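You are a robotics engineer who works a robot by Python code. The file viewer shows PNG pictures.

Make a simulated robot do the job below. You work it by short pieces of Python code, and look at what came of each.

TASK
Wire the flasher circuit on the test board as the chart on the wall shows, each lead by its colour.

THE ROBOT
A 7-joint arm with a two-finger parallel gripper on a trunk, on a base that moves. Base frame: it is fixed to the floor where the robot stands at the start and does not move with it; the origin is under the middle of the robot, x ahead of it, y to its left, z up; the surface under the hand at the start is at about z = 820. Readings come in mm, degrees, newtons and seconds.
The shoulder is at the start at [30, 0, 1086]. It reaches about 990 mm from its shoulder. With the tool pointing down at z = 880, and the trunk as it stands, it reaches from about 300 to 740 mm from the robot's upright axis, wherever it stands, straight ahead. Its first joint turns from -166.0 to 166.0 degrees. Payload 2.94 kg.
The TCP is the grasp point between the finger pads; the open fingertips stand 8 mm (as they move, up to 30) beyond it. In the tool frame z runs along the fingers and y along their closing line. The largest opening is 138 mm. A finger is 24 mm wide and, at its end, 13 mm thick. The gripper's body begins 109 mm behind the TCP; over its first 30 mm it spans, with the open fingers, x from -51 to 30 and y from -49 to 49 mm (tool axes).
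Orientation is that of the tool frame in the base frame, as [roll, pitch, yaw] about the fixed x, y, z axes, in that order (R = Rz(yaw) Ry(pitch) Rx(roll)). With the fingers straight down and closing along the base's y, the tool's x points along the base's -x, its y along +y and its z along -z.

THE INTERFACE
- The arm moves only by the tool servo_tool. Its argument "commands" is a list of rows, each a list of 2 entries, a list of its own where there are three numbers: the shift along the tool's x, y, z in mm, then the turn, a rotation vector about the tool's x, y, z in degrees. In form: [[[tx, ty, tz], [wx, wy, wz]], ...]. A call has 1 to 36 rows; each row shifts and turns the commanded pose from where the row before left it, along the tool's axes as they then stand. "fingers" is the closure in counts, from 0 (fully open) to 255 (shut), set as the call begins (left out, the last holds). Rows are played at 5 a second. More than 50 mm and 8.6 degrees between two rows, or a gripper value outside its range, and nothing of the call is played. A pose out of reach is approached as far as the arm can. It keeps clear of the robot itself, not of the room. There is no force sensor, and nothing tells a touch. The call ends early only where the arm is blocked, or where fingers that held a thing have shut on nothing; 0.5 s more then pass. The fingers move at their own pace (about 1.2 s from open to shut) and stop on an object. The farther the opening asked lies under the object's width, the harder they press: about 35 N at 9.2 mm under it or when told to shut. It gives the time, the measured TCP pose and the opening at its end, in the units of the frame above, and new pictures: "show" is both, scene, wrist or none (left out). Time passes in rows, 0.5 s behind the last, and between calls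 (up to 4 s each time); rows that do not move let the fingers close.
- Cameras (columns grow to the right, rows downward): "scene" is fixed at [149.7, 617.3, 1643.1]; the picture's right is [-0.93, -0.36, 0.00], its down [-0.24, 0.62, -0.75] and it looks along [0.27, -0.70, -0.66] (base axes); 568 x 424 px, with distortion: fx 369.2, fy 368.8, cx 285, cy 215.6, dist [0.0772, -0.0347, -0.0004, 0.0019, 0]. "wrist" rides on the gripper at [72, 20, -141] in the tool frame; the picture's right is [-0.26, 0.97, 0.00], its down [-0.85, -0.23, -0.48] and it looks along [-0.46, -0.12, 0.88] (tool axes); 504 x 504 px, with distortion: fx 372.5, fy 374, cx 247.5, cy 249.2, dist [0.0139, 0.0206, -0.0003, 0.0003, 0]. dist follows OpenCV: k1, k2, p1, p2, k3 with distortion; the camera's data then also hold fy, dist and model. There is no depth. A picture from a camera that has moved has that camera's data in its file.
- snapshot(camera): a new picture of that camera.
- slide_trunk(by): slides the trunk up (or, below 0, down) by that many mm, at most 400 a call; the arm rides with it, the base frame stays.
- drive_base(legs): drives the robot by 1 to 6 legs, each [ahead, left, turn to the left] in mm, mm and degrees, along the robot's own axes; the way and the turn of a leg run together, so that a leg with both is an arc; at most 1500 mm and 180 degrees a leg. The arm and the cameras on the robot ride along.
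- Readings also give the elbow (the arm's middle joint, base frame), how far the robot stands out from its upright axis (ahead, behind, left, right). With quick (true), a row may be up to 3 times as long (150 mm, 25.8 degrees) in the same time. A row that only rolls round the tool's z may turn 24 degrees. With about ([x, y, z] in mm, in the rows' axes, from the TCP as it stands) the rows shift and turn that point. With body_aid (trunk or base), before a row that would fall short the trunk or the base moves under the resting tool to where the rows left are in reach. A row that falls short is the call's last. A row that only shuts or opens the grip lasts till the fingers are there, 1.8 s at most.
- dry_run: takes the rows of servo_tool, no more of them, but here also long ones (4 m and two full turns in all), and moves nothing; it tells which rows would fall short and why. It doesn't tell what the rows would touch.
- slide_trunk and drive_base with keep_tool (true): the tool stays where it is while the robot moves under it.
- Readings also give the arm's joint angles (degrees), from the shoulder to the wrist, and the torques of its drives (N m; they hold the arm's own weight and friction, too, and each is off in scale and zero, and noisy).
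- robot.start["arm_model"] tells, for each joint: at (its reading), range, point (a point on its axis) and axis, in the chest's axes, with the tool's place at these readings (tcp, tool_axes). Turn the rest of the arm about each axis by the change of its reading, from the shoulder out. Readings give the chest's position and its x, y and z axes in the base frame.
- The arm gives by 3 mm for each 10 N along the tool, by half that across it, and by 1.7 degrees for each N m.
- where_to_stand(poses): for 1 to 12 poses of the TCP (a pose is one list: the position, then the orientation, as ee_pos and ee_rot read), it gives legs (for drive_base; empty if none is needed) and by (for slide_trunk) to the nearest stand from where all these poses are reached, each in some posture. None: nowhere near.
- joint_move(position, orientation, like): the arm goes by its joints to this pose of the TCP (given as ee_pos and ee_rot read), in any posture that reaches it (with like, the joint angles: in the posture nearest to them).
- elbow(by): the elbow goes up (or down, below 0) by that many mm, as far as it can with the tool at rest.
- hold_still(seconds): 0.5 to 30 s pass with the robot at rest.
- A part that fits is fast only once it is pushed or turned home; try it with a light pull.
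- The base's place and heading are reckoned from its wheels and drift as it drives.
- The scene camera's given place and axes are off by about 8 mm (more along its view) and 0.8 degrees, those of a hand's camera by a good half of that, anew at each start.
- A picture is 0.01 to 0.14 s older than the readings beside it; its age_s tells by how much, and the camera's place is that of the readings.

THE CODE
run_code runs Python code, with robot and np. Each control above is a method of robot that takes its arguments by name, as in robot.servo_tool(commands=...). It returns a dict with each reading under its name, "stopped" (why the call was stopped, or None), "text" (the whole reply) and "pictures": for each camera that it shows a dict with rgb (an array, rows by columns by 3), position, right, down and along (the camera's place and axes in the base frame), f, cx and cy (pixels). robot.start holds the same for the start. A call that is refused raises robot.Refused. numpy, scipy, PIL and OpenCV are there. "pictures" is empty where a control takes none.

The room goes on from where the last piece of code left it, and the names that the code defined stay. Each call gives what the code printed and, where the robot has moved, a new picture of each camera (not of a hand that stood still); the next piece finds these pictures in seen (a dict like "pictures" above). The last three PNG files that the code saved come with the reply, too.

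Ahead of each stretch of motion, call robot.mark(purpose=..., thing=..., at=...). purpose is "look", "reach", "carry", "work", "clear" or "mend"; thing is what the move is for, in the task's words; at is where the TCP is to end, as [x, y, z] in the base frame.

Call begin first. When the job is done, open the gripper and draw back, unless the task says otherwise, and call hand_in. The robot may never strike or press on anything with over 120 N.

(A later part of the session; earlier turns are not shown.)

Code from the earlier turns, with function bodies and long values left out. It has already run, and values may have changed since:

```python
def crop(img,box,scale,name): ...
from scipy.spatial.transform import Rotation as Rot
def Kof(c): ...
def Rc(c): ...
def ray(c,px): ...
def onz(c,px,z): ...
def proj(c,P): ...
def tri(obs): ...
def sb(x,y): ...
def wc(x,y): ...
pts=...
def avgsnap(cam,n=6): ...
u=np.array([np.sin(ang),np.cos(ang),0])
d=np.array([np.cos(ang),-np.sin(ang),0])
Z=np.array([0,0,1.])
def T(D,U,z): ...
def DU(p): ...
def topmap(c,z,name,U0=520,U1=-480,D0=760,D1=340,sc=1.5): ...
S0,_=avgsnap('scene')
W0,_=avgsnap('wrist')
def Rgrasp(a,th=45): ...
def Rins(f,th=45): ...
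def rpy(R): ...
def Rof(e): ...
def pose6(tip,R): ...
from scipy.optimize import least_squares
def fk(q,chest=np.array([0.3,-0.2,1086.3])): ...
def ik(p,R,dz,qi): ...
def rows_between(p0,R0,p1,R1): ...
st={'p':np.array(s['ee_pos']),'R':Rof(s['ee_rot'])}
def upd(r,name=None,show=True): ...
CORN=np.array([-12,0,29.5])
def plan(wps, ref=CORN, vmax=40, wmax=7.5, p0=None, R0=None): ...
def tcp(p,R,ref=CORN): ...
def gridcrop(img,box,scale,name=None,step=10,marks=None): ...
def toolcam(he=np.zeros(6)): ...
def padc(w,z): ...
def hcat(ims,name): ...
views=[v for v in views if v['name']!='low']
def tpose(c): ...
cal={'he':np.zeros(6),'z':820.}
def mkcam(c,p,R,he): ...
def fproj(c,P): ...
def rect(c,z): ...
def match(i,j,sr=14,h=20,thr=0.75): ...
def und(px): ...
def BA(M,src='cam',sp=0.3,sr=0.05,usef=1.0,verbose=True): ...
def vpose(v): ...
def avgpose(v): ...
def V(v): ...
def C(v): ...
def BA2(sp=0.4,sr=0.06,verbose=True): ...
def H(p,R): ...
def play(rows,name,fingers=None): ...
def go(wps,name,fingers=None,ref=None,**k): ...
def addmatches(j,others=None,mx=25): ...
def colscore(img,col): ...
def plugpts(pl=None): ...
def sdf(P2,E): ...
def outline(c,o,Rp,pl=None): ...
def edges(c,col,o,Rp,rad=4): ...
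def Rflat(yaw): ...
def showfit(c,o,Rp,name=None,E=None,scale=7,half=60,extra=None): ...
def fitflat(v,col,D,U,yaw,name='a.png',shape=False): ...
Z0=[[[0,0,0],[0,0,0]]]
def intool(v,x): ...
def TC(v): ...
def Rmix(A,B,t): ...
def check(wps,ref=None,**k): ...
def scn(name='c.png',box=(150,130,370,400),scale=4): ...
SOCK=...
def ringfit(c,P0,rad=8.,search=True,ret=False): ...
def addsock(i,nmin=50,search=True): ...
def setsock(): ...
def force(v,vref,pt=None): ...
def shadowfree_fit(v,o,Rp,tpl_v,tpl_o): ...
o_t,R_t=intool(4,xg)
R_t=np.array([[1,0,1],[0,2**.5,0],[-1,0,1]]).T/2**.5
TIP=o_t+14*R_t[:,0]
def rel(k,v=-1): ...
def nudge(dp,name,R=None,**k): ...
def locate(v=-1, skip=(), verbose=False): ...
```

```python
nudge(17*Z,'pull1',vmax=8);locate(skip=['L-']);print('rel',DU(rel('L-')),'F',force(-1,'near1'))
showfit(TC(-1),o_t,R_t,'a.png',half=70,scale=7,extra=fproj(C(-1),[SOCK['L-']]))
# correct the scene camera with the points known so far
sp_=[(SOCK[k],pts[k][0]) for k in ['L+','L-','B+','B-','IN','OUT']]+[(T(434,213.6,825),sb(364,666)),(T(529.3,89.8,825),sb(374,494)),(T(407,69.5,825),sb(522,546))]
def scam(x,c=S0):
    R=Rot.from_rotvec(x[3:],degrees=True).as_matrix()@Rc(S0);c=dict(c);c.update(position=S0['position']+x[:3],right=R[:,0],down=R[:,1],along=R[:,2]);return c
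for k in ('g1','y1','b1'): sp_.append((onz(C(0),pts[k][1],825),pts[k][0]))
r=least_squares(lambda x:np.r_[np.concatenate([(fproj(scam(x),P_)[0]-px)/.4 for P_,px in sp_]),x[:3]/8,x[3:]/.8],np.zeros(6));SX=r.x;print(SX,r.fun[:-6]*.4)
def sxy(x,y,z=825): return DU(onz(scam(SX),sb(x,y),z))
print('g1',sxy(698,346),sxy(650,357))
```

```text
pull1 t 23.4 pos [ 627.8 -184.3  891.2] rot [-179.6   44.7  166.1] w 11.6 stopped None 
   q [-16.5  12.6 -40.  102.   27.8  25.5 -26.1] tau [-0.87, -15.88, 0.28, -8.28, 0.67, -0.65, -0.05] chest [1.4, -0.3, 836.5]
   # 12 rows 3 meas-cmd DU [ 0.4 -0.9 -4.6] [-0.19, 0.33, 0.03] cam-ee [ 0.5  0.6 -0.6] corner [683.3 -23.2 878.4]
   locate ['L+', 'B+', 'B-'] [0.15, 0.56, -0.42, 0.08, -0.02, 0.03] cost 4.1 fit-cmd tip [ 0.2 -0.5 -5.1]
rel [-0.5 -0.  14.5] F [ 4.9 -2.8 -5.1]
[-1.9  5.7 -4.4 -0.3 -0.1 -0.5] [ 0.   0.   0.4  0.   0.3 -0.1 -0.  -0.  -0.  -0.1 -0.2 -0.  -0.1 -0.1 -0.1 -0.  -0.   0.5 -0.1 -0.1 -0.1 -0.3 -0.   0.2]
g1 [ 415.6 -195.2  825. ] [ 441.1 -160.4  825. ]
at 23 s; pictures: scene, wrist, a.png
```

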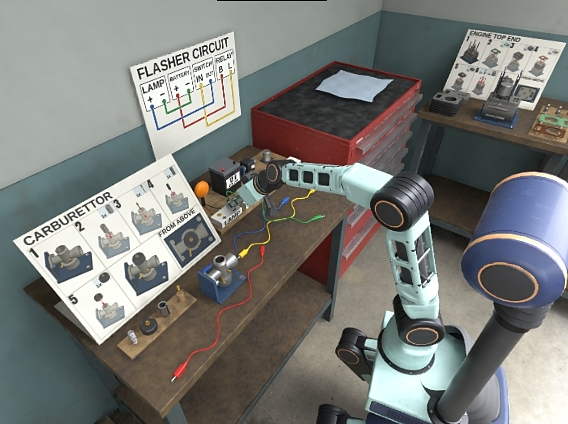

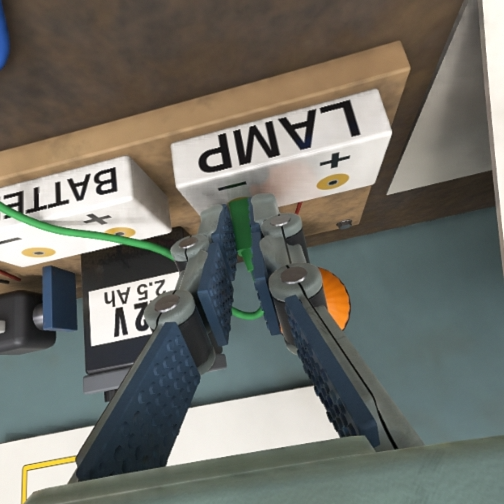

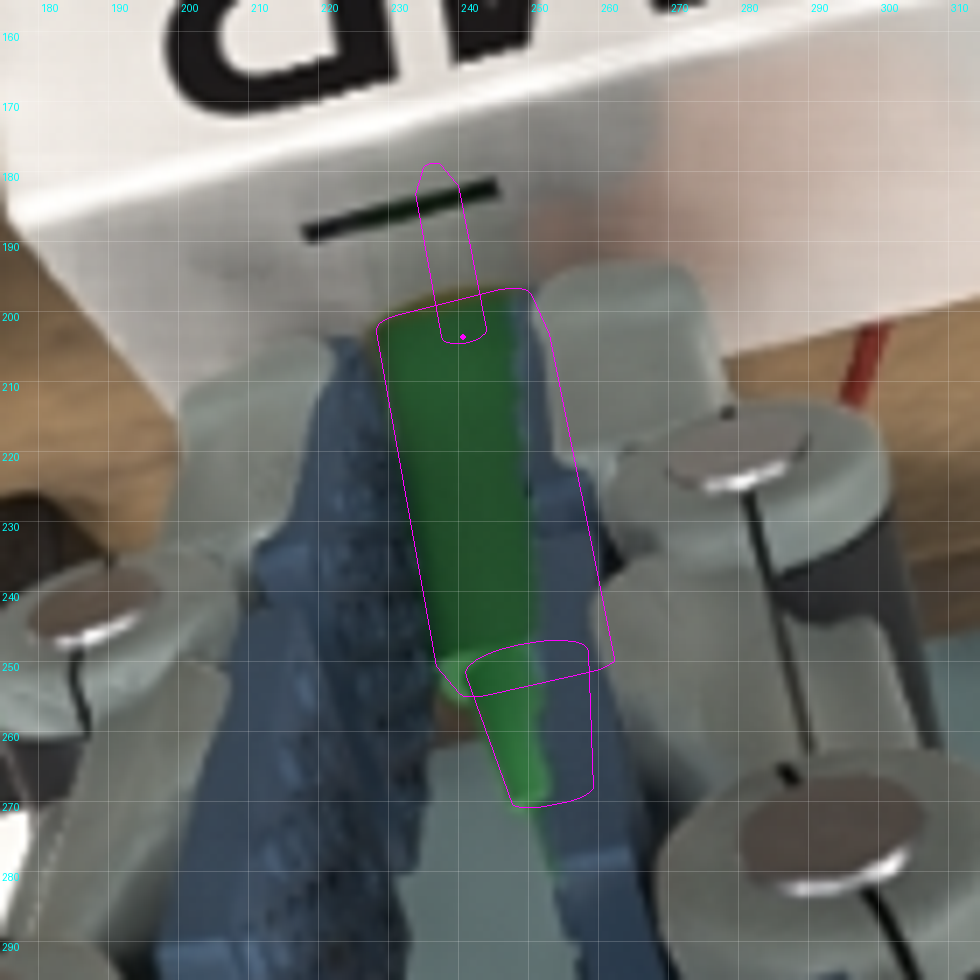

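```python
def release(name,thing,back=55,up=28,side=0):
    c=st['cmd'];f=c[:3,2].copy();f[2]=0;f/=np.linalg.norm(f);tgt=c[:3,3]+c[:3,:3]@CORN-back*f+up*Z+side*u
    robot.mark(purpose='clear',thing=thing,at=tcp(tgt,c[:3,:3]))
    rows=Z0*2+plan([(tgt,c[:3,:3])],CORN,vmax=25,p0=c[:3,3],R0=c[:3,:3]);play(rows,name,fingers=203)
release('clr1','green plug in LAMP -');locate(skip=['L-'])
Rup=np.array([-Z,u,d]).T
showfit(C(-1),SOCK['L-'],Rup,'a.png',half=70);Sn=scn()
```

```text
clr1 t 25.2 pos [ 574.7 -169.1  922.5] rot [180.   45.3 165.9] w 28.2 stopped None 
   q [-25.1   0.3 -44.2 108.9   8.2  26.  -10.7] tau [1.45, -7.74, 0.86, -7.44, 0.26, -1.03, -0.09] chest [0.9, 0.0, 836.9]
   # 13 rows 6 meas-cmd DU [ 0.3  0.1 -1.2] [-0.02, -0.27, 0.14] cam-ee [ 0.4 -0.7 -0.4] corner [628.3 -22.1 910.1]
   locate ['B-'] [-0.87, -0.42, -0.58, 0.01, 0.02, -0.03] cost 1.8 fit-cmd tip [-0.2 -0.5 -1.6]
at 25 s; pictures: scene, wrist, a.png, c.png
```

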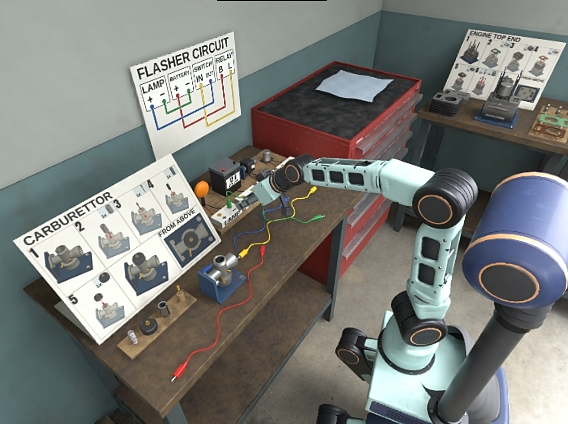

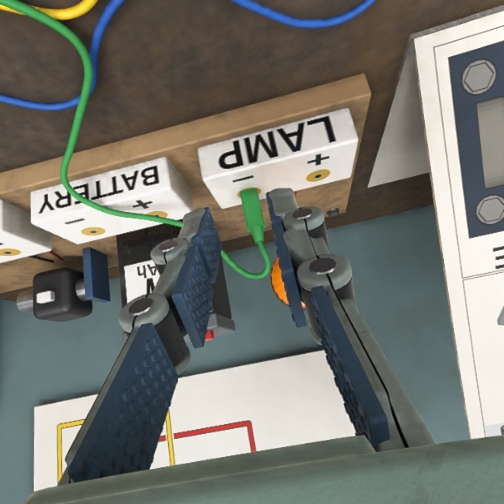

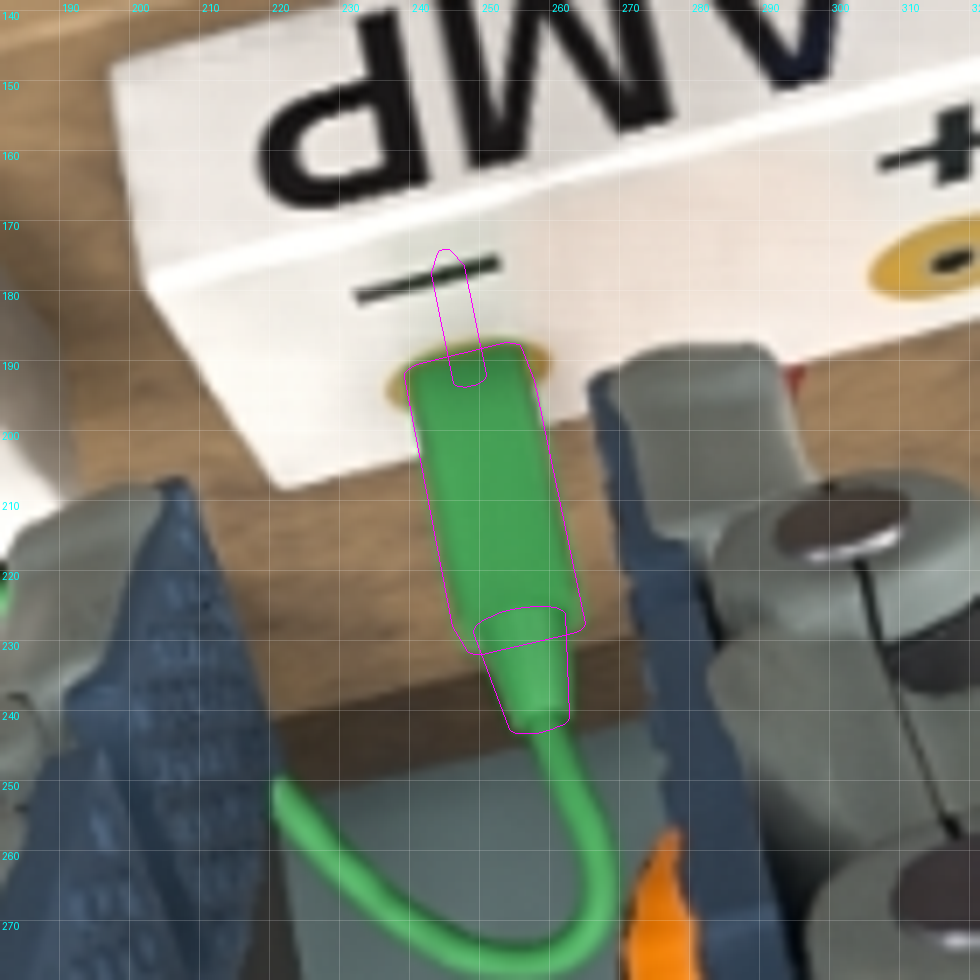

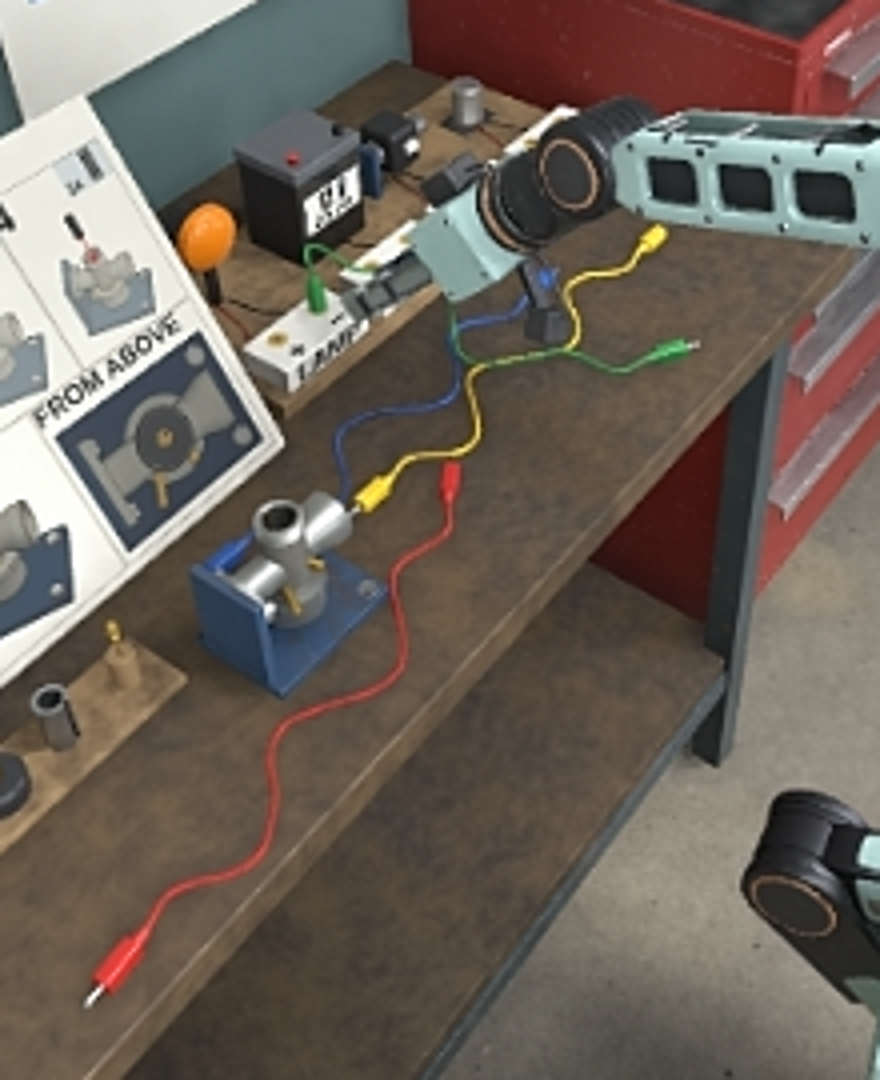

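```python
def gp(x,back=19.6,h=1.6):
    a=Rflat(x[2])[:,0];return T(x[0],x[1],cal['z']+h)-back*a,Rgrasp(a),a
def reach(x,name,thing,via=(),hz=26,bk=10,vmax=42,fingers=None):
    p,R,a=gp(x);robot.mark(purpose='reach',thing=thing,at=tcp(p,R))
    R0=st['cmd'][:3,:3];w=[(q,Rmix(R0,R,t)) for q,t in via]+[(p+hz*Z-bk*a,R)]
    assert check(w,vmax=vmax);go(w,name,vmax=vmax,fingers=fingers)
x=[423,-185,-126]
reach(x,'pre2','green lead, second plug',via=[(T(520,-100,905),.5)])
x=fitflat(-1,'g',*x);Sn=scn()
```

```text
15 every row is in reach
pre2 t 28.6 pos [ 395.4 -257.6  876.8] rot [-179.6  -45.  -140.4] w 28.2 stopped None 
   q [-16.   32.1 -45.7  82.5 -18.9  92.1 -66. ] tau [0.87, -15.45, -1.63, -5.59, -1.22, 0.83, -0.14] chest [0.1, 0.9, 835.6]
   # 14 rows 15 meas-cmd DU [-0.3 -1.   0.8] [-0.26, -0.23, 0.1] cam-ee [ 1.2 -0.4 -0.4] corner [ 440.3 -162.1  847.2]
plug front D,U,yaw [423.74, -190.74, -120.93] n 146 med res 0.13
at 29 s; pictures: scene, wrist, a.png, c.png
```

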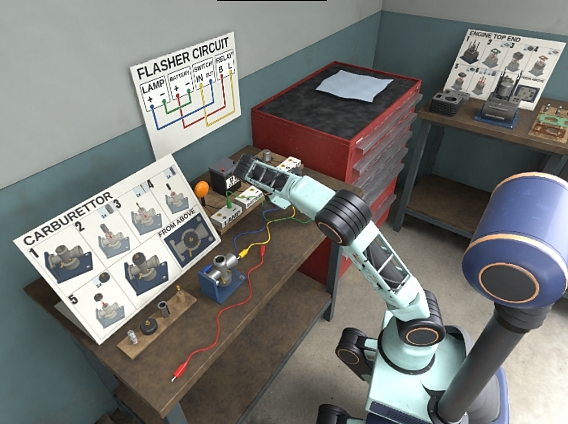

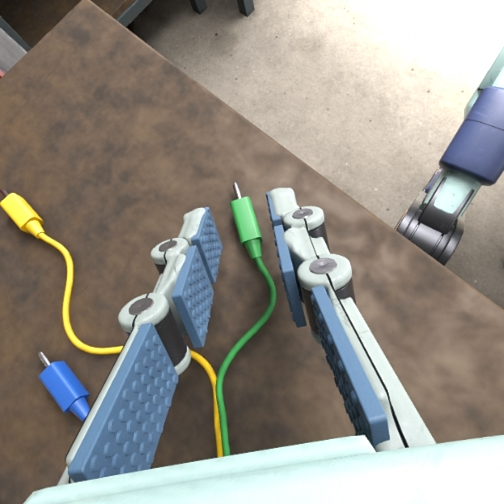

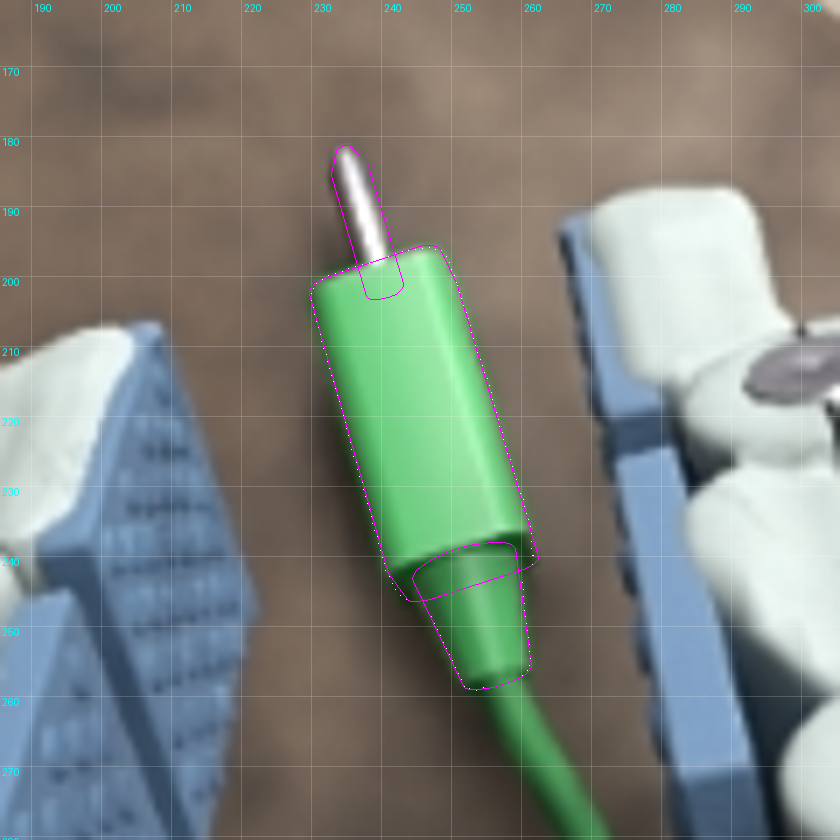

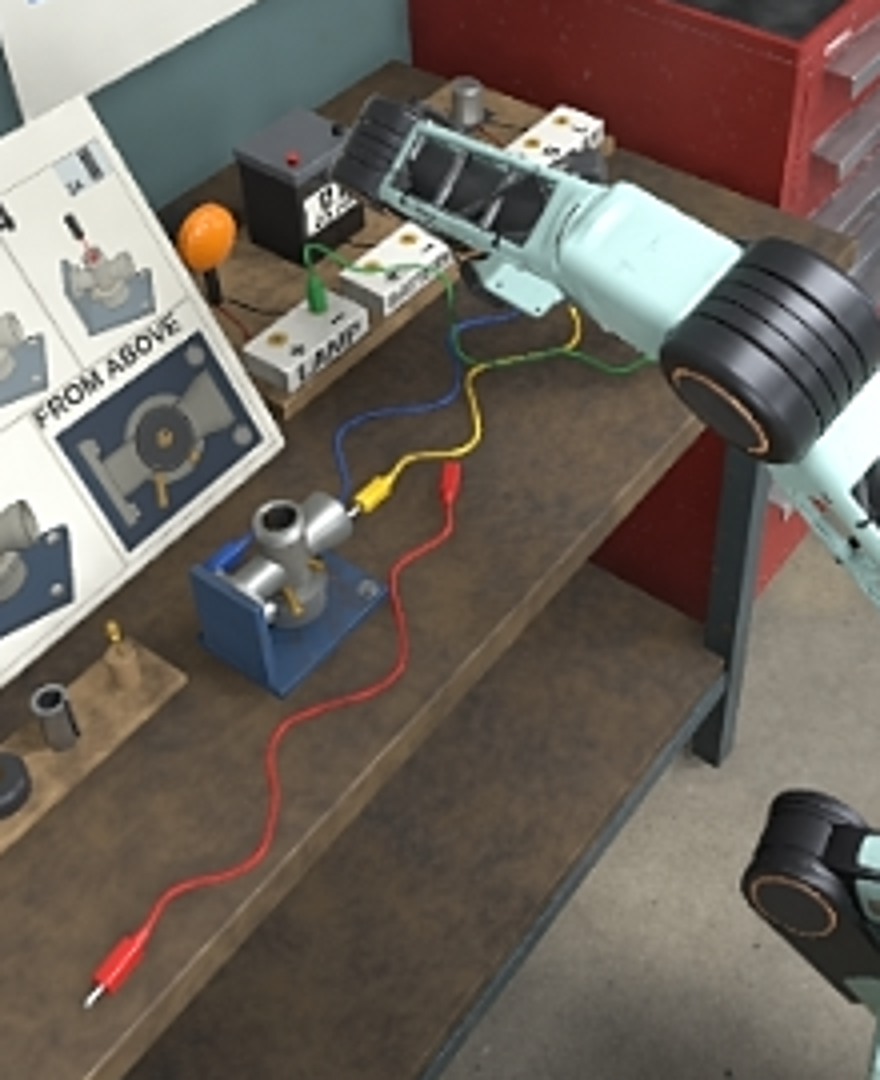

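```python
import time
def refine(i=-1,refs=(0,1,6),k=25):
    # pose of one view against the mapped table texture
    i=i%len(views);v=views[i];v.pop('fit',None);p0,R0=avgpose(v);Pw=[];px=[]
    for j in refs:
        m=match(j,i,sr=8)
        for a,b in m: Pw.append(onz(C(j),a,cal['z']));px.append(b)
    if len(px)<6: print('   few matches',len(px));return
    Pw=np.array(Pw);px=np.array(px);sg=.4*max(1,(len(px)/k)**.5)
    def f(x):
        c=mkcam(W0,p0+x[:3],Rot.from_rotvec(x[3:],degrees=True).as_matrix()@R0,cal['he'])
        return np.r_[(fproj(c,Pw)-px).ravel()/sg,x[:3]/.55,x[3:]/.07]
    r=least_squares(f,np.zeros(6),loss='soft_l1',f_scale=1);x=r.x;v['fit']=(p0+x[:3],Rot.from_rotvec(x[3:],degrees=True).as_matrix()@R0)
    print('   refine n',len(px),np.round(x,2).tolist(),'rms',round(float(np.sqrt(np.mean(r.fun[:-6]**2))*sg),2),'fit-cmd corner',DU(offs(v)),'corner',DU(v['fit'][0]+v['fit'][1]@CORN))
def offs(v,ref=None):
    v=V(v);ref=CORN if ref is None else ref;p,R=vpose(v);return p+R@ref-v['cmd'][:3,3]-v['cmd'][:3,:3]@ref
def pinfit(v,o):
    # slide the held plug's model across and along its axis to the picture's front and left edges
    return o
def descend(x,col,n):
    refine();x=fitflat(-1,col,*x,name=None);p,R,a=gp(x)
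    go([(p-0.7*offs(-1),R)],'at%d'%n,vmax=12);refine();x2=fitflat(-1,col,*x,name='b.png');o,Rt=intool(-1,x2);print('in tool',o,np.round(Rt[:,0],3).tolist());return x2,o,Rt
def grip(o,n):
    global o_t,TIP
    play(Z0,'grip%d'%n,fingers=255);o_t=o.copy();o_t[1]=0.25;TIP=o_t+14*R_t[:,0];showfit(TC(-1),o_t,R_t,'a.png')
x,o,Rt=descend(x,'g',2)
if abs(o[1])<2.5 and np.linalg.norm(o[[0,2]]-[5.3,40])<2: grip(o,2)
```

```text
refine n 123 [0.58, 0.49, -1.02, 0.02, -0.05, -0.04] rms 0.15 fit-cmd corner [ 0.3 -0.4 -0.2] corner [ 440.7 -161.5  846.2]
plug front D,U,yaw [424.34, -189.67, -120.93] n 148 med res 0.1
at2 t 29.9 pos [ 387.5 -265.8  851. ] rot [-179.8  -45.3 -135.1] w 28.2 stopped None 
   q [-18.5  30.3 -46.5  90.1 -21.2  84.2 -66.7] tau [1.2, -15.15, -1.84, -5.45, -1.16, 0.68, -0.05] chest [0.2, 0.9, 835.2]
   # 15 rows 4 meas-cmd DU [ 0.4 -0.7  0.8] [-0.35, 0.09, 0.21] cam-ee [-0.9 -1.5 -0.6] corner [ 434.6 -173.5  821.4]
   refine n 100 [0.02, 0.46, -0.63, 0.02, -0.01, -0.07] rms 0.12 fit-cmd corner [ 0.3 -0.5  0.2] corner [ 434.5 -173.   820.8]
plug front D,U,yaw [424.46, -189.6, -120.89] n 169 med res 0.2
in tool [ 4.5  0.1 40.4] [0.704, 0.002, 0.711]
grip2 t 30.6 pos [ 387.7 -265.6  850.5] rot [-179.8  -45.3 -135.1] w 11.6 stopped None 
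   q [-18.5  30.3 -46.5  90.1 -21.2  84.2 -66.6] tau [0.85, -15.07, -1.75, -5.37, -1.13, 0.76, -0.06] chest [0.2, 0.9, 835.2]
   # 16 rows 1 meas-cmd DU [ 0.6 -0.5  0.3] [-0.35, 0.09, 0.22] cam-ee [-0.7 -1.5 -0.6] corner [ 434.8 -173.2  820.9]
at 31 s; pictures: scene, wrist, b.png, a.png
```

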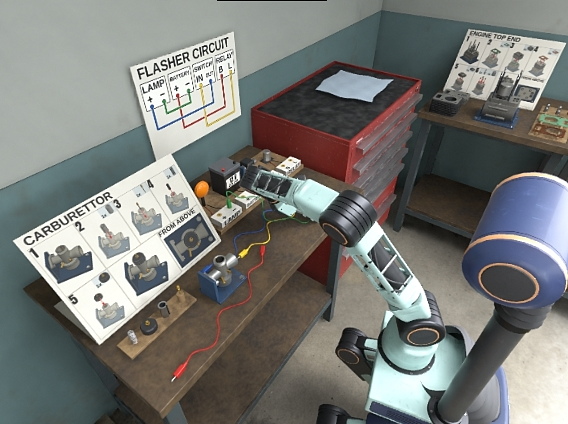

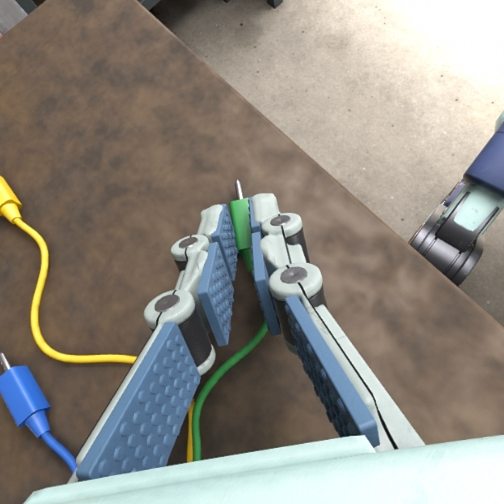

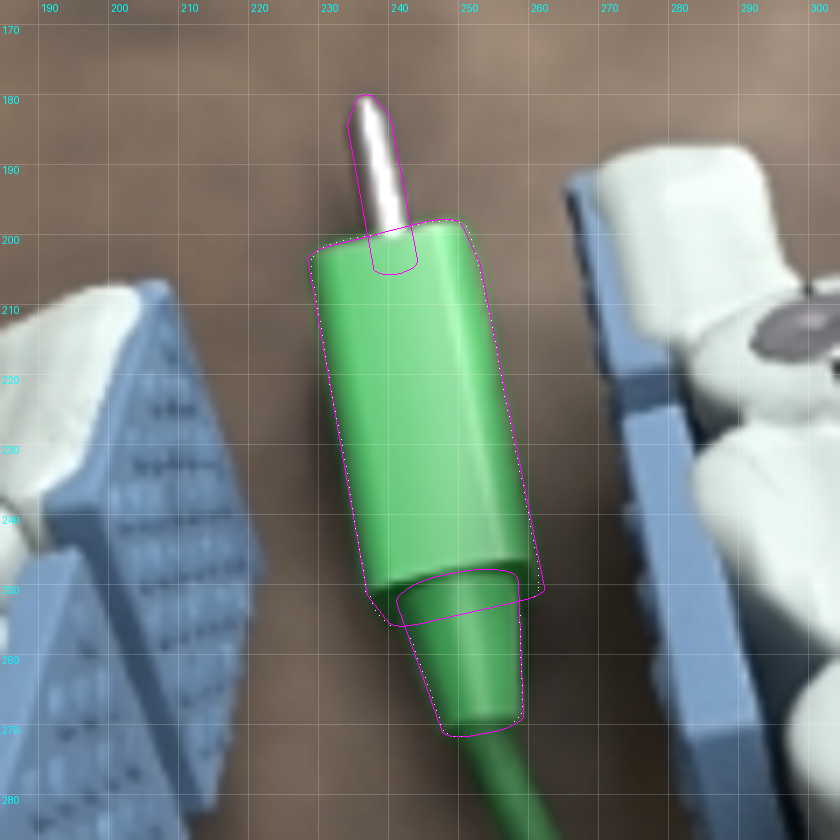

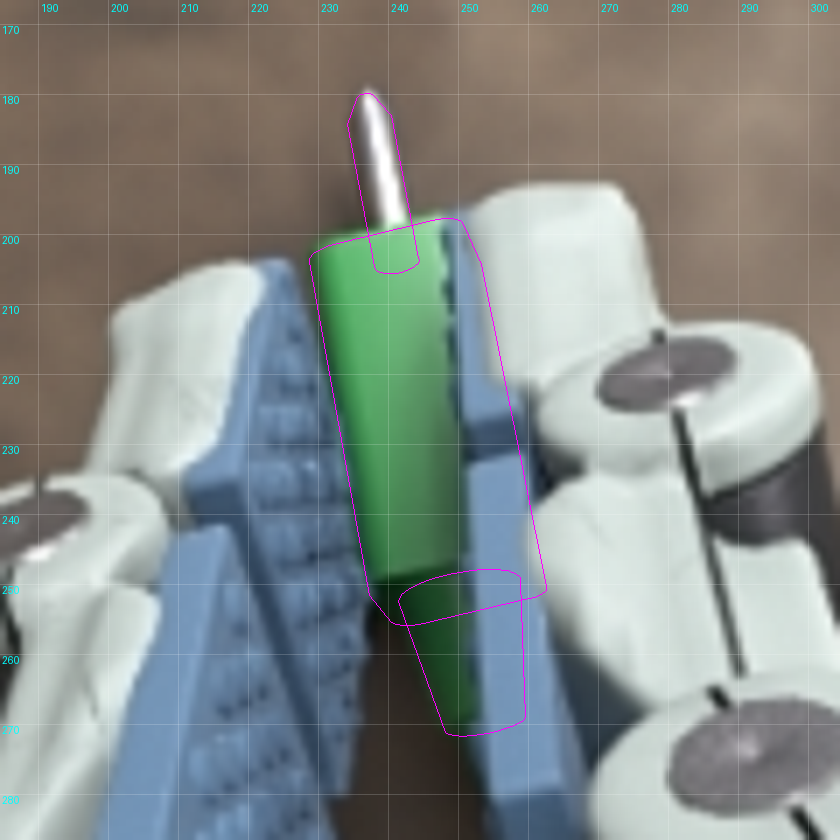

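```python
o_t=o_t+0.3*R_t[:,0];TIP=o_t+14*R_t[:,0]
robot.mark(purpose='carry',thing='green lead to BATTERY -',at=tcp(SOCK['B-']+2*Z,Rins(d),TIP))
R0=st['cmd'][:3,:3]
w=[(T(430,-200,865),Rmix(R0,Rins(d),.1)),(T(530,-190,905),Rmix(R0,Rins(d),.65)),(T(630,-160,895),Rins(d))]
if check(w,ref=TIP,vmax=30): go(w,'carry2',ref=TIP,vmax=30)
addsock(-1,45);Sn=scn()
```

```text
15 every row is in reach
carry2 t 34.1 pos [ 545.3 -304.9  940.7] rot [-179.7   45.   166.1] w 11.6 stopped None 
   q [ -1.1   7.6 -43.1  99.2  38.5  38.8 -48.4] tau [0.99, -11.57, 0.08, -7.03, 0.62, -0.64, -0.11] chest [0.2, 0.9, 835.2]
   # 17 rows 15 meas-cmd DU [-1.4 -0.6 -0.5] [-0.15, -0.02, 0.15] cam-ee [-1.1  0.1 -0.2] corner [ 632.5 -160.8  928.3]
  view 17 B+ [343.5 138.5] [676.8 -91.1 858.9] 8.07 72 0.04 True
  view 17 B- [272.8 156.6] [ 676.5 -139.2  858.8] 8.13 72 0.04 True
  view 17 IN [178.  180.8] [ 676.3 -207.3  858.8] 8.06 72 0.05 True
  view 17 OUT [114.3 196.9] [ 675.9 -255.4  858.8] 8.04 72 0.05 True
  view 17 RB [ 27.5 218.5] [ 675.6 -323.7  858.7] 8.03 72 0.04 True
at 34 s; pictures: scene, wrist, c.png
```

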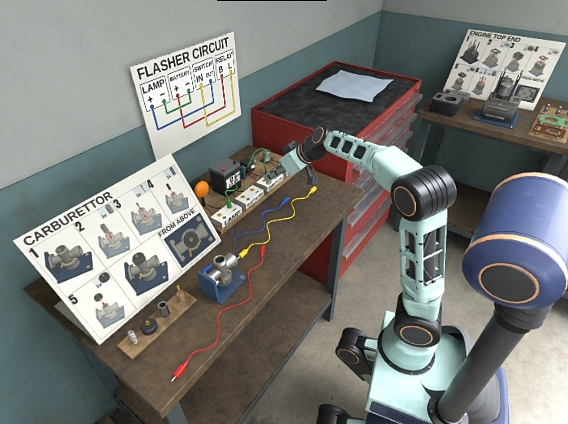

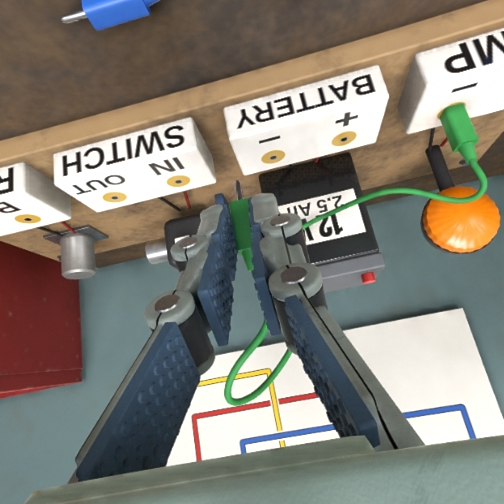

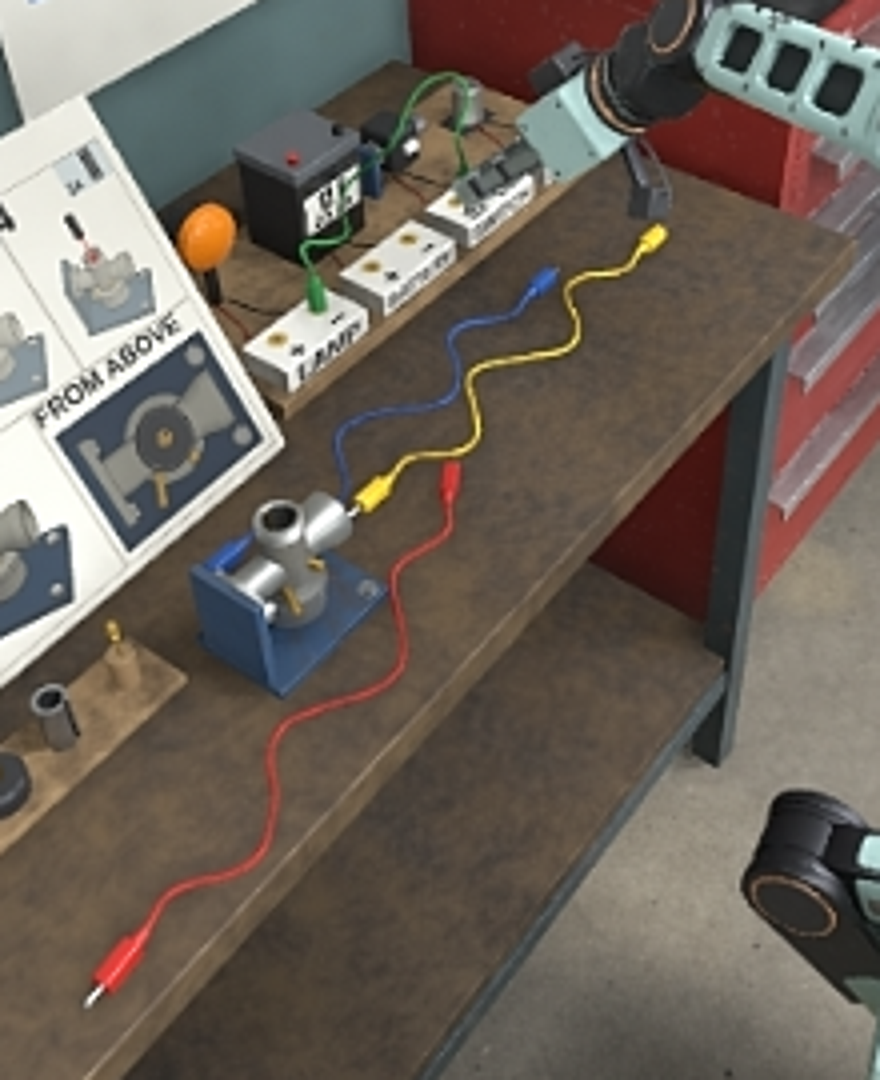

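```python
t0=time.time();BA2(verbose=False);setsock();print(time.time()-t0)
USED=['L-']
def near(k,n,via=None):
    c=st['cmd'];tgt=SOCK[k]+2.5*Z-offs(-1,TIP)
    cur=c[:3,3]+c[:3,:3]@TIP;mid=tgt+0.2*(cur-tgt);mid[2]=tgt[2]+0.5*(cur[2]-tgt[2])
    go([(mid,c[:3,:3]),(tgt,c[:3,:3])],'near%d'%n,ref=TIP,vmax=16);look(k)
def look(k,ref=None):
    locate(skip=USED+([k] if ref else []));print('   rel',DU(rel(k)),'' if ref is None else ('F',force(-1,ref)))
    showfit(TC(-1),o_t,R_t,'a.png',half=60,scale=7,extra=fproj(C(-1),[SOCK[k]]))
near('B-',2)
```

```text
cost 106.3 x [1.68, 2.84, -2.06, 0.15, -0.01, -0.18, 818.7, 28.23, 7.16, 12.2] sd [0.21, 0.2, 0.39, 0.05, 0.05, 0.06, 0.6, 0.59, 0.45, 0.11]
 rms 0.18 fing [ 0.3 -0.1 -0.  -0.1 -0.3 -0.1 -0.3 -0.   0.1 -0.4 -0.8  0.3] view err rms [0.41, 0.34, 0.52, 0.05, 0.03, 0.04]
sock {'L+': [678.5, 25.5, 858.6], 'L-': [678.1, -22.6, 858.7], 'B+': [677.4, -90.8, 858.7], 'B-': [677.0, -138.9, 858.7], 'IN': [676.4, -207.1, 858.8], 'OUT': [675.9, -255.2, 858.8], 'RB': [675.3, -323.4, 858.9], 'RL': [674.8, -371.5, 858.9]}
1.3180580139160156
near2 t 35.5 pos [ 596.5 -295.2  906.4] rot [-179.7   45.   166.1] w 11.6 stopped None 
   q [ -2.   16.1 -42.5  96.3  46.6  36.1 -51.2] tau [0.49, -14.6, -0.6, -7.42, 0.61, -0.6, -0.01] chest [0.2, 0.9, 835.9]
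   # 18 rows 5 meas-cmd DU [-1.4 -0.4 -1.4] [-0.12, -0.01, 0.17] cam-ee [ 0.9 -0.9 -0.3] corner [ 680.9 -139.   893.9]
   locate ['B+', 'B-', 'IN', 'OUT'] [-0.47, 0.22, -0.27, -0.05, 0.02, 0.03] cost 1.2 fit-cmd tip [-1.9 -0.3 -1.7]
   rel [ 0.6 -0.1 -1.2]
at 35 s; pictures: scene, wrist, a.png
```

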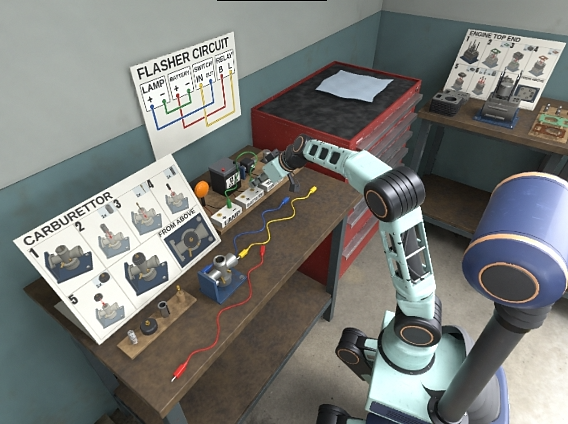

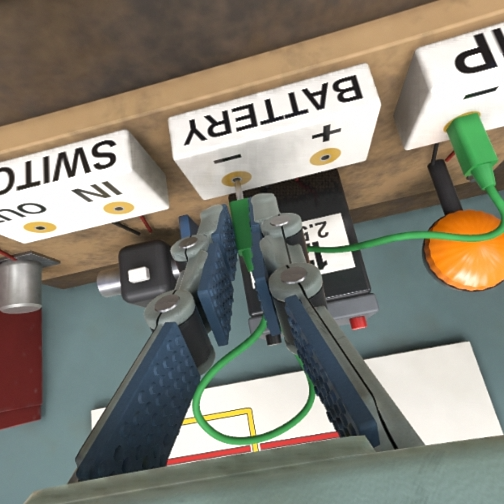

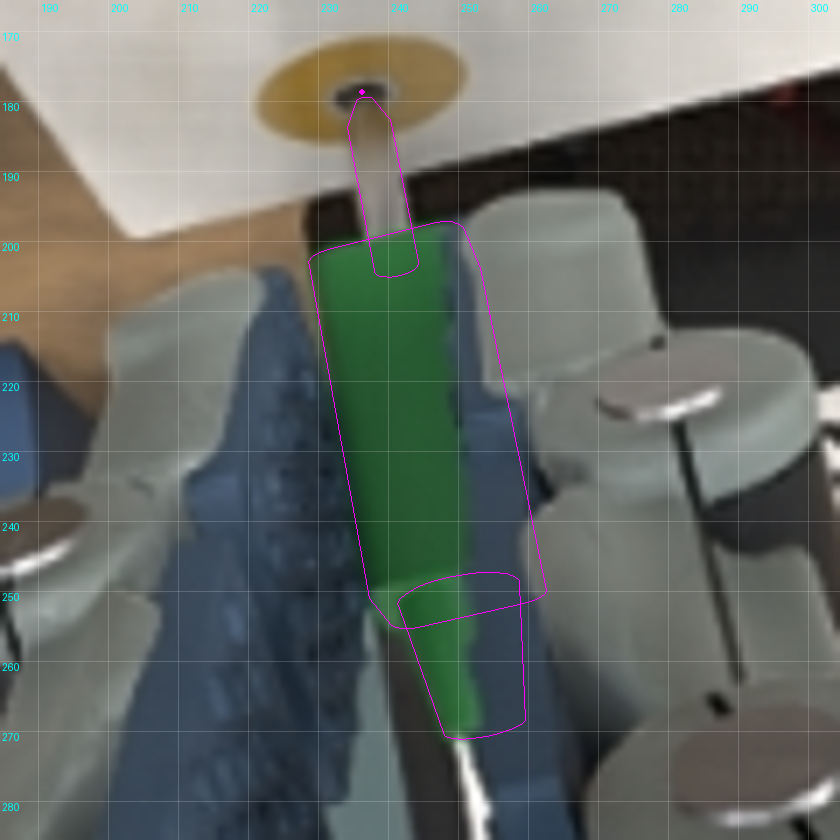

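```python
def press(k,n,thing,extra=0.):
    robot.mark(purpose='work',thing=thing,at=tcp(SOCK[k]-14*Z,st['cmd'][:3,:3],TIP));ref='near%d'%n
    r=rel(k);lat=np.array([r[0],r[1],0])+0.2*d;c=st['cmd'][:3,:3]
    rows=[[[float(a) for a in c.T@q],[0,0,0]] for q in (lat+(r[2]+1)*Z*.5,(-3+(r[2]+1)*.5)*Z,-4*Z)]
    play(rows,'in%da'%n);look(k,ref)
    if rel(k)[2]<2.8 or force(-1,ref)[2]>7: print('NOT IN');return False
    nudge(-(22.5+extra)*Z,'in%db'%n,vmax=6);look(k,ref)
    if rel(k)[2]<13.7: print('NOT HOME');return False
    return pull(k,n)
def pull(k,n):
    d0=rel(k)[2];nudge((offs(-1,TIP)[2]+4.5)*Z,'pull%d'%n,vmax=8);look(k,'near%d'%n)
    ok=abs(rel(k)[2]-d0)<.6;print('HOLDS' if ok else 'MOVED');return ok
press('B-',2,'green plug into BATTERY -')
```

```text
in2a t 36.3 pos [ 597.7 -296.2  901.3] rot [-179.9   45.2  166.1] w 11.6 stopped None 
   q [ -1.3  16.4 -41.9  96.8  47.8  35.5 -52.4] tau [0.31, -12.81, -0.37, -6.47, 0.44, -0.65, -0.02] chest [-0.0, 1.0, 835.9]
   # 19 rows 3 meas-cmd DU [-1.5 -0.4  0.5] [-0.03, -0.17, 0.27] cam-ee [-0.3  0.4 -0.7] corner [ 681.5 -139.1  888.7]
   locate ['B+', 'IN', 'OUT'] [-0.35, 0.15, -0.32, -0.06, 0.02, 0.01] cost 0.9 fit-cmd tip [-1.7 -0.3  0.2]
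   rel [-0.3 -0.   4.1] ('F', array([-2.1,  0.6,  3.1]))
in2b t 37.5 pos [ 598.4 -295.6  890.6] rot [-179.6   46.5  166.1] w 11.6 stopped None 
   q [  0.3  16.3 -39.7  99.3  51.6  32.4 -56.8] tau [1.98, -1.04, 0.6, -0.16, -1.18, 1.19, -0.1] chest [-1.8, 1.5, 835.9]
   # 20 rows 5 meas-cmd DU [-1.   0.1 13.1] [-0.53, -1.37, 0.17] cam-ee [-0.6 -0.1  1. ] corner [ 682.3 -138.7  879.5]
   locate ['B+', 'IN', 'OUT'] [-1.23, 0.03, -1.16, -0.02, 0.02, 0.0] cost 3.5 fit-cmd tip [-1.1 -0.3 12.6]
   rel [-1.  -0.  14.2] ('F', array([-2.4,  1. , 18.7]))
pull2 t 38.5 pos [ 598.3 -294.4  891.9] rot [-179.7   44.6  166.3] w 11.6 stopped None 
   q [ -0.8  16.9 -41.1  97.3  47.9  34.9 -52.8] tau [0.36, -19.21, -0.27, -9.35, 1.62, -1.12, -0.11] chest [-0.0, 1.2, 836.0]
   # 21 rows 3 meas-cmd DU [-0.7  1.  -3.2] [-0.06, 0.41, 0.25] cam-ee [ 0.7 -0.9 -0. ] corner [ 682.2 -137.8  879.3]
   locate ['B+', 'IN', 'OUT'] [-0.81, -0.97, -0.92, -0.03, 0.02, -0.01] cost 3.3 fit-cmd tip [-1.6 -0.2 -4.3]
   rel [-0.5 -0.1 14. ] ('F', array([-0.7, -1.4, -5.9]))
HOLDS
at 39 s; pictures: scene, wrist, a.png
```

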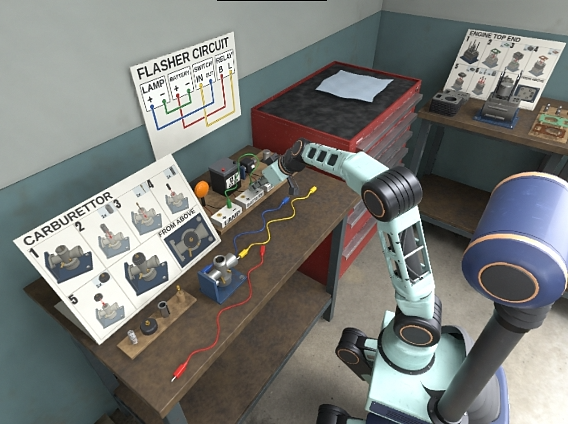

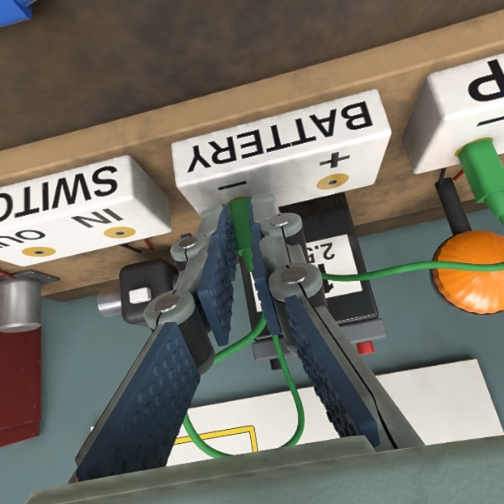

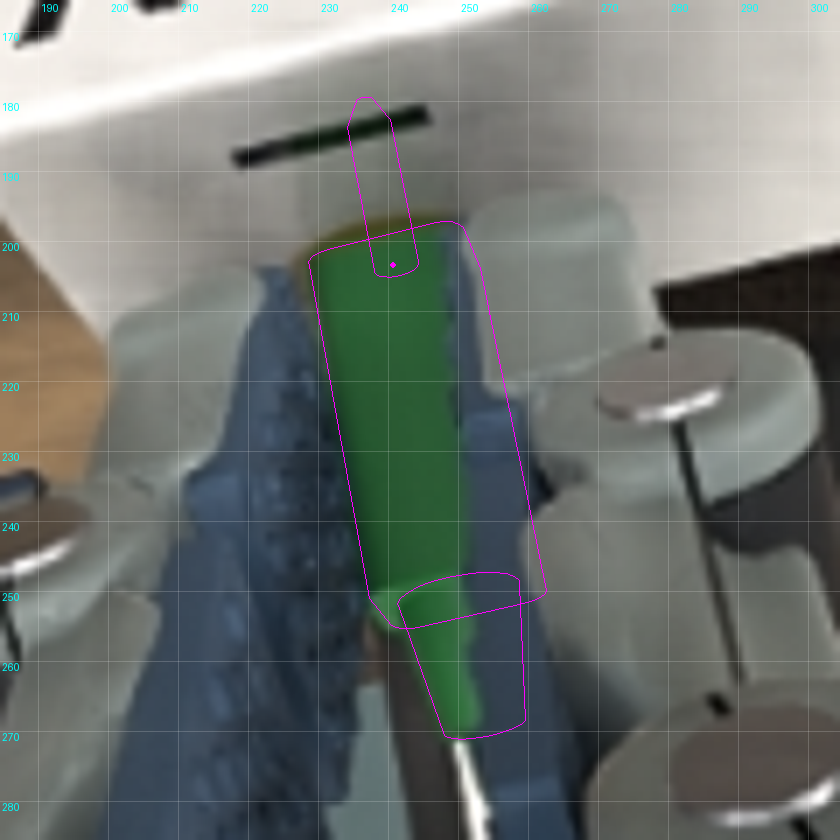

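```python
USED.append('B-')
def release(name,thing,back=55,up=28,side=0,fingers=203):
    c=st['cmd'];f=c[:3,2].copy();f[2]=0;f/=np.linalg.norm(f);tgt=c[:3,3]+c[:3,:3]@CORN-back*f+up*Z+side*u
    robot.mark(purpose='clear',thing=thing,at=tcp(tgt,c[:3,:3]))
    rows=Z0*2+plan([(tgt,c[:3,:3])],CORN,vmax=25,p0=c[:3,3],R0=c[:3,:3]);play(rows,name,fingers=fingers);locate(skip=USED)
def seat(k,col,v=-1,name='b.png'):
    c=C(v);x=np.zeros(3)
    un=lambda x:(SOCK[k]+x[0]*u+x[1]*Z,Rot.from_rotvec(Z*x[2],degrees=True).as_matrix()@Rup)
    for rad in (4,3.5):
        E=edges(c,col,*un(x),rad)
        def f(x):
            hs=outline(c,*un(x));return np.r_[np.minimum(sdf(hs[0],E),sdf(hs[1],E)),x[2]/20]
        x=least_squares(f,x,loss='soft_l1',f_scale=.4).x
    print('seat',k,'side,height,turn',np.round(x,2).tolist(),len(E));return showfit(c,*un(x),name,half=50)
release('clr2','green plug in BATTERY -',fingers=213);seat('B-','g');seat('L-','g',name=None);Sn=scn()
```

```text
clr2 t 40.4 pos [ 545.5 -281.3  923.8] rot [179.9  45.  166. ] w 22.3 stopped None 
   q [ -5.4   5.9 -43.9 103.9  37.3  34.4 -46.9] tau [1.73, -10.39, 0.39, -7.33, 0.58, -0.6, -0.01] chest [-0.1, 1.4, 836.3]
   # 22 rows 6 meas-cmd DU [0.5 0.8 0.1] [0.15, -0.05, 0.3] cam-ee [ 1.9 -0.8 -1.2] corner [ 628.5 -137.8  910.8]
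   locate ['B+', 'IN', 'OUT'] [-1.47, -0.18, -0.82, -0.02, 0.03, -0.01] cost 3.4 fit-cmd tip [-0.9  0.5 -0.8]
seat B- side,height,turn [-0.09, 0.48, 0.96] 127
seat L- side,height,turn [0.41, 0.29, -0.03] 139
at 40 s; pictures: scene, wrist, b.png, c.png
```

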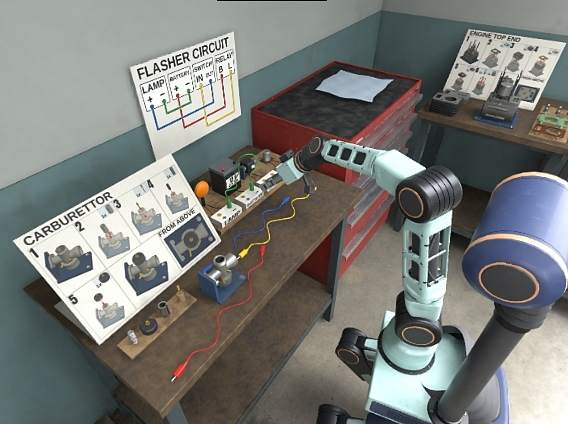

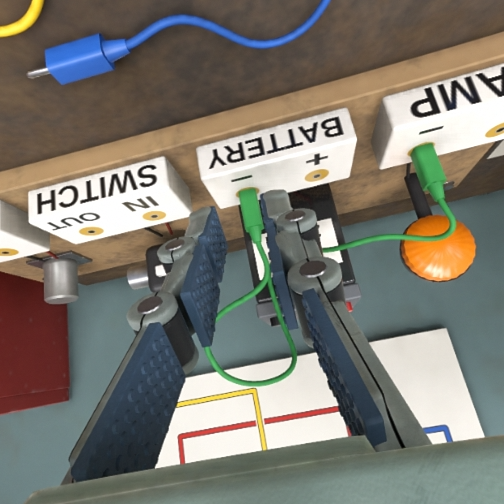

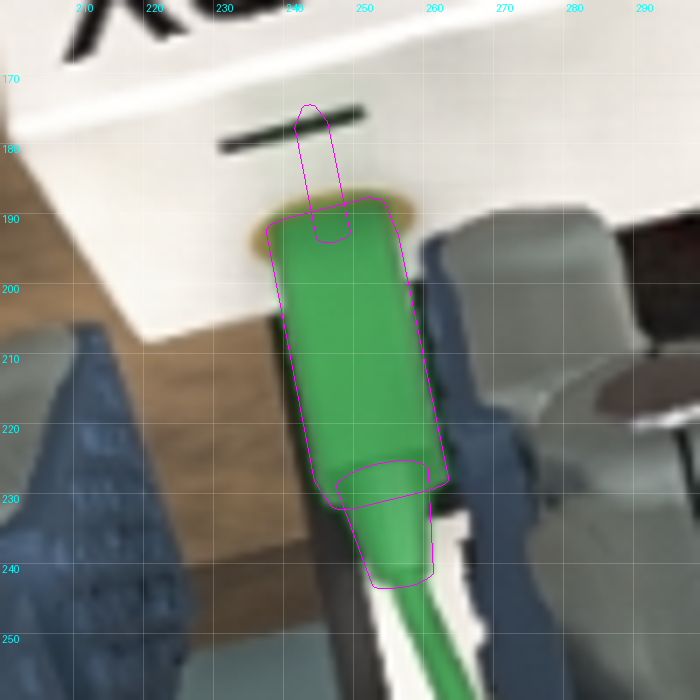

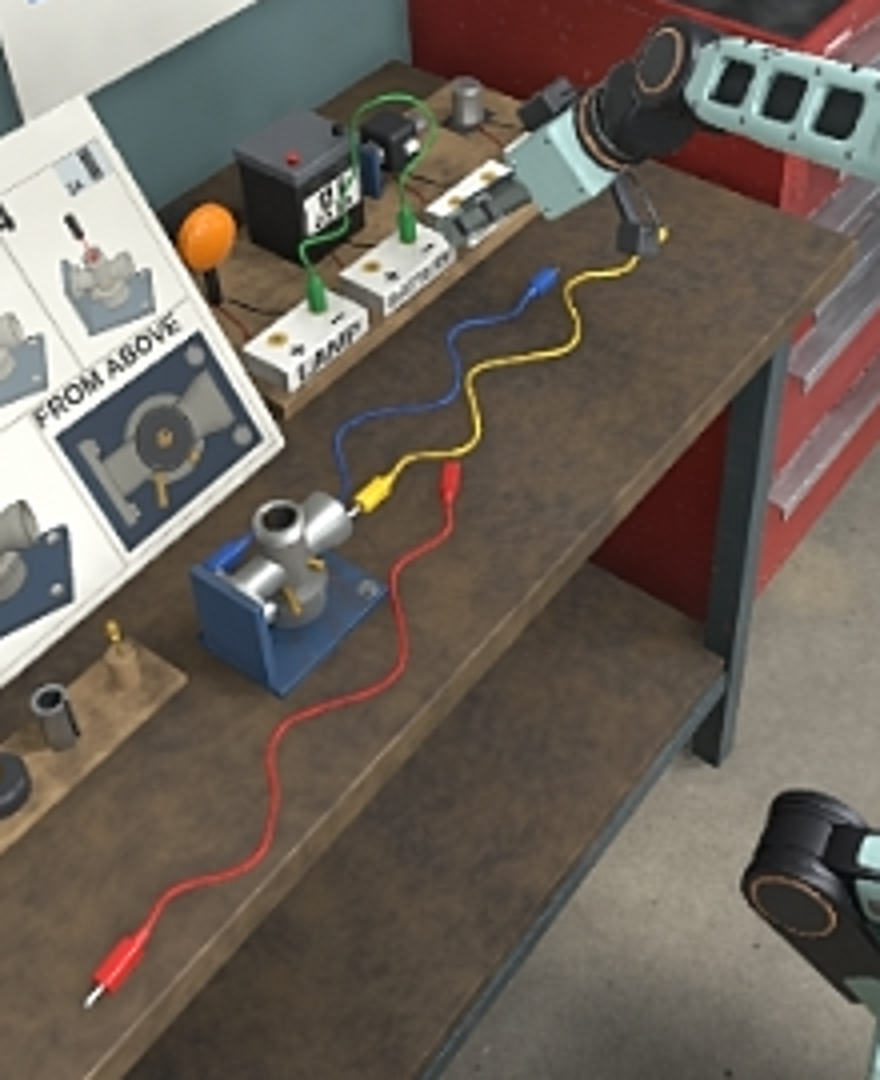

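```python
x=fitflat(6,'y',529.2,103,89.5,name=None)
reach(x,'pre3','yellow lead',via=[(T(565,-50,905),.5)])
refine();x=fitflat(-1,'y',*x);Sn=scn()
```

```text
plug front D,U,yaw [529.36, 102.76, 89.14] n 110 med res 0.07
17 every row is in reach
pre3 t 44.3 pos [526.  -72.5 874.1] rot [-179.9  -45.    74.8] w 22.3 stopped None 
   q [ -1.3  29.  -44.5  86.4  58.8  97.9  56.4] tau [0.4, -17.76, -1.14, -5.87, 1.29, 0.86, -0.12] chest [-0.3, 1.4, 835.5]
   # 23 rows 17 meas-cmd DU [-0.2 -0.1 -1.3] [0.07, 0.09, -0.1] cam-ee [2.2 1.5 0.5] corner [528.7  73.1 845. ]
   refine n 101 [-0.85, 0.05, -0.22, -0.04, -0.02, -0.01] rms 0.27 fit-cmd corner [-1.1 -0.3 -1.5] corner [527.8  72.9 844.8]
plug front D,U,yaw [528.79, 102.77, 89.95] n 148 med res 0.13
at 44 s; pictures: scene, wrist, a.png, c.png
```

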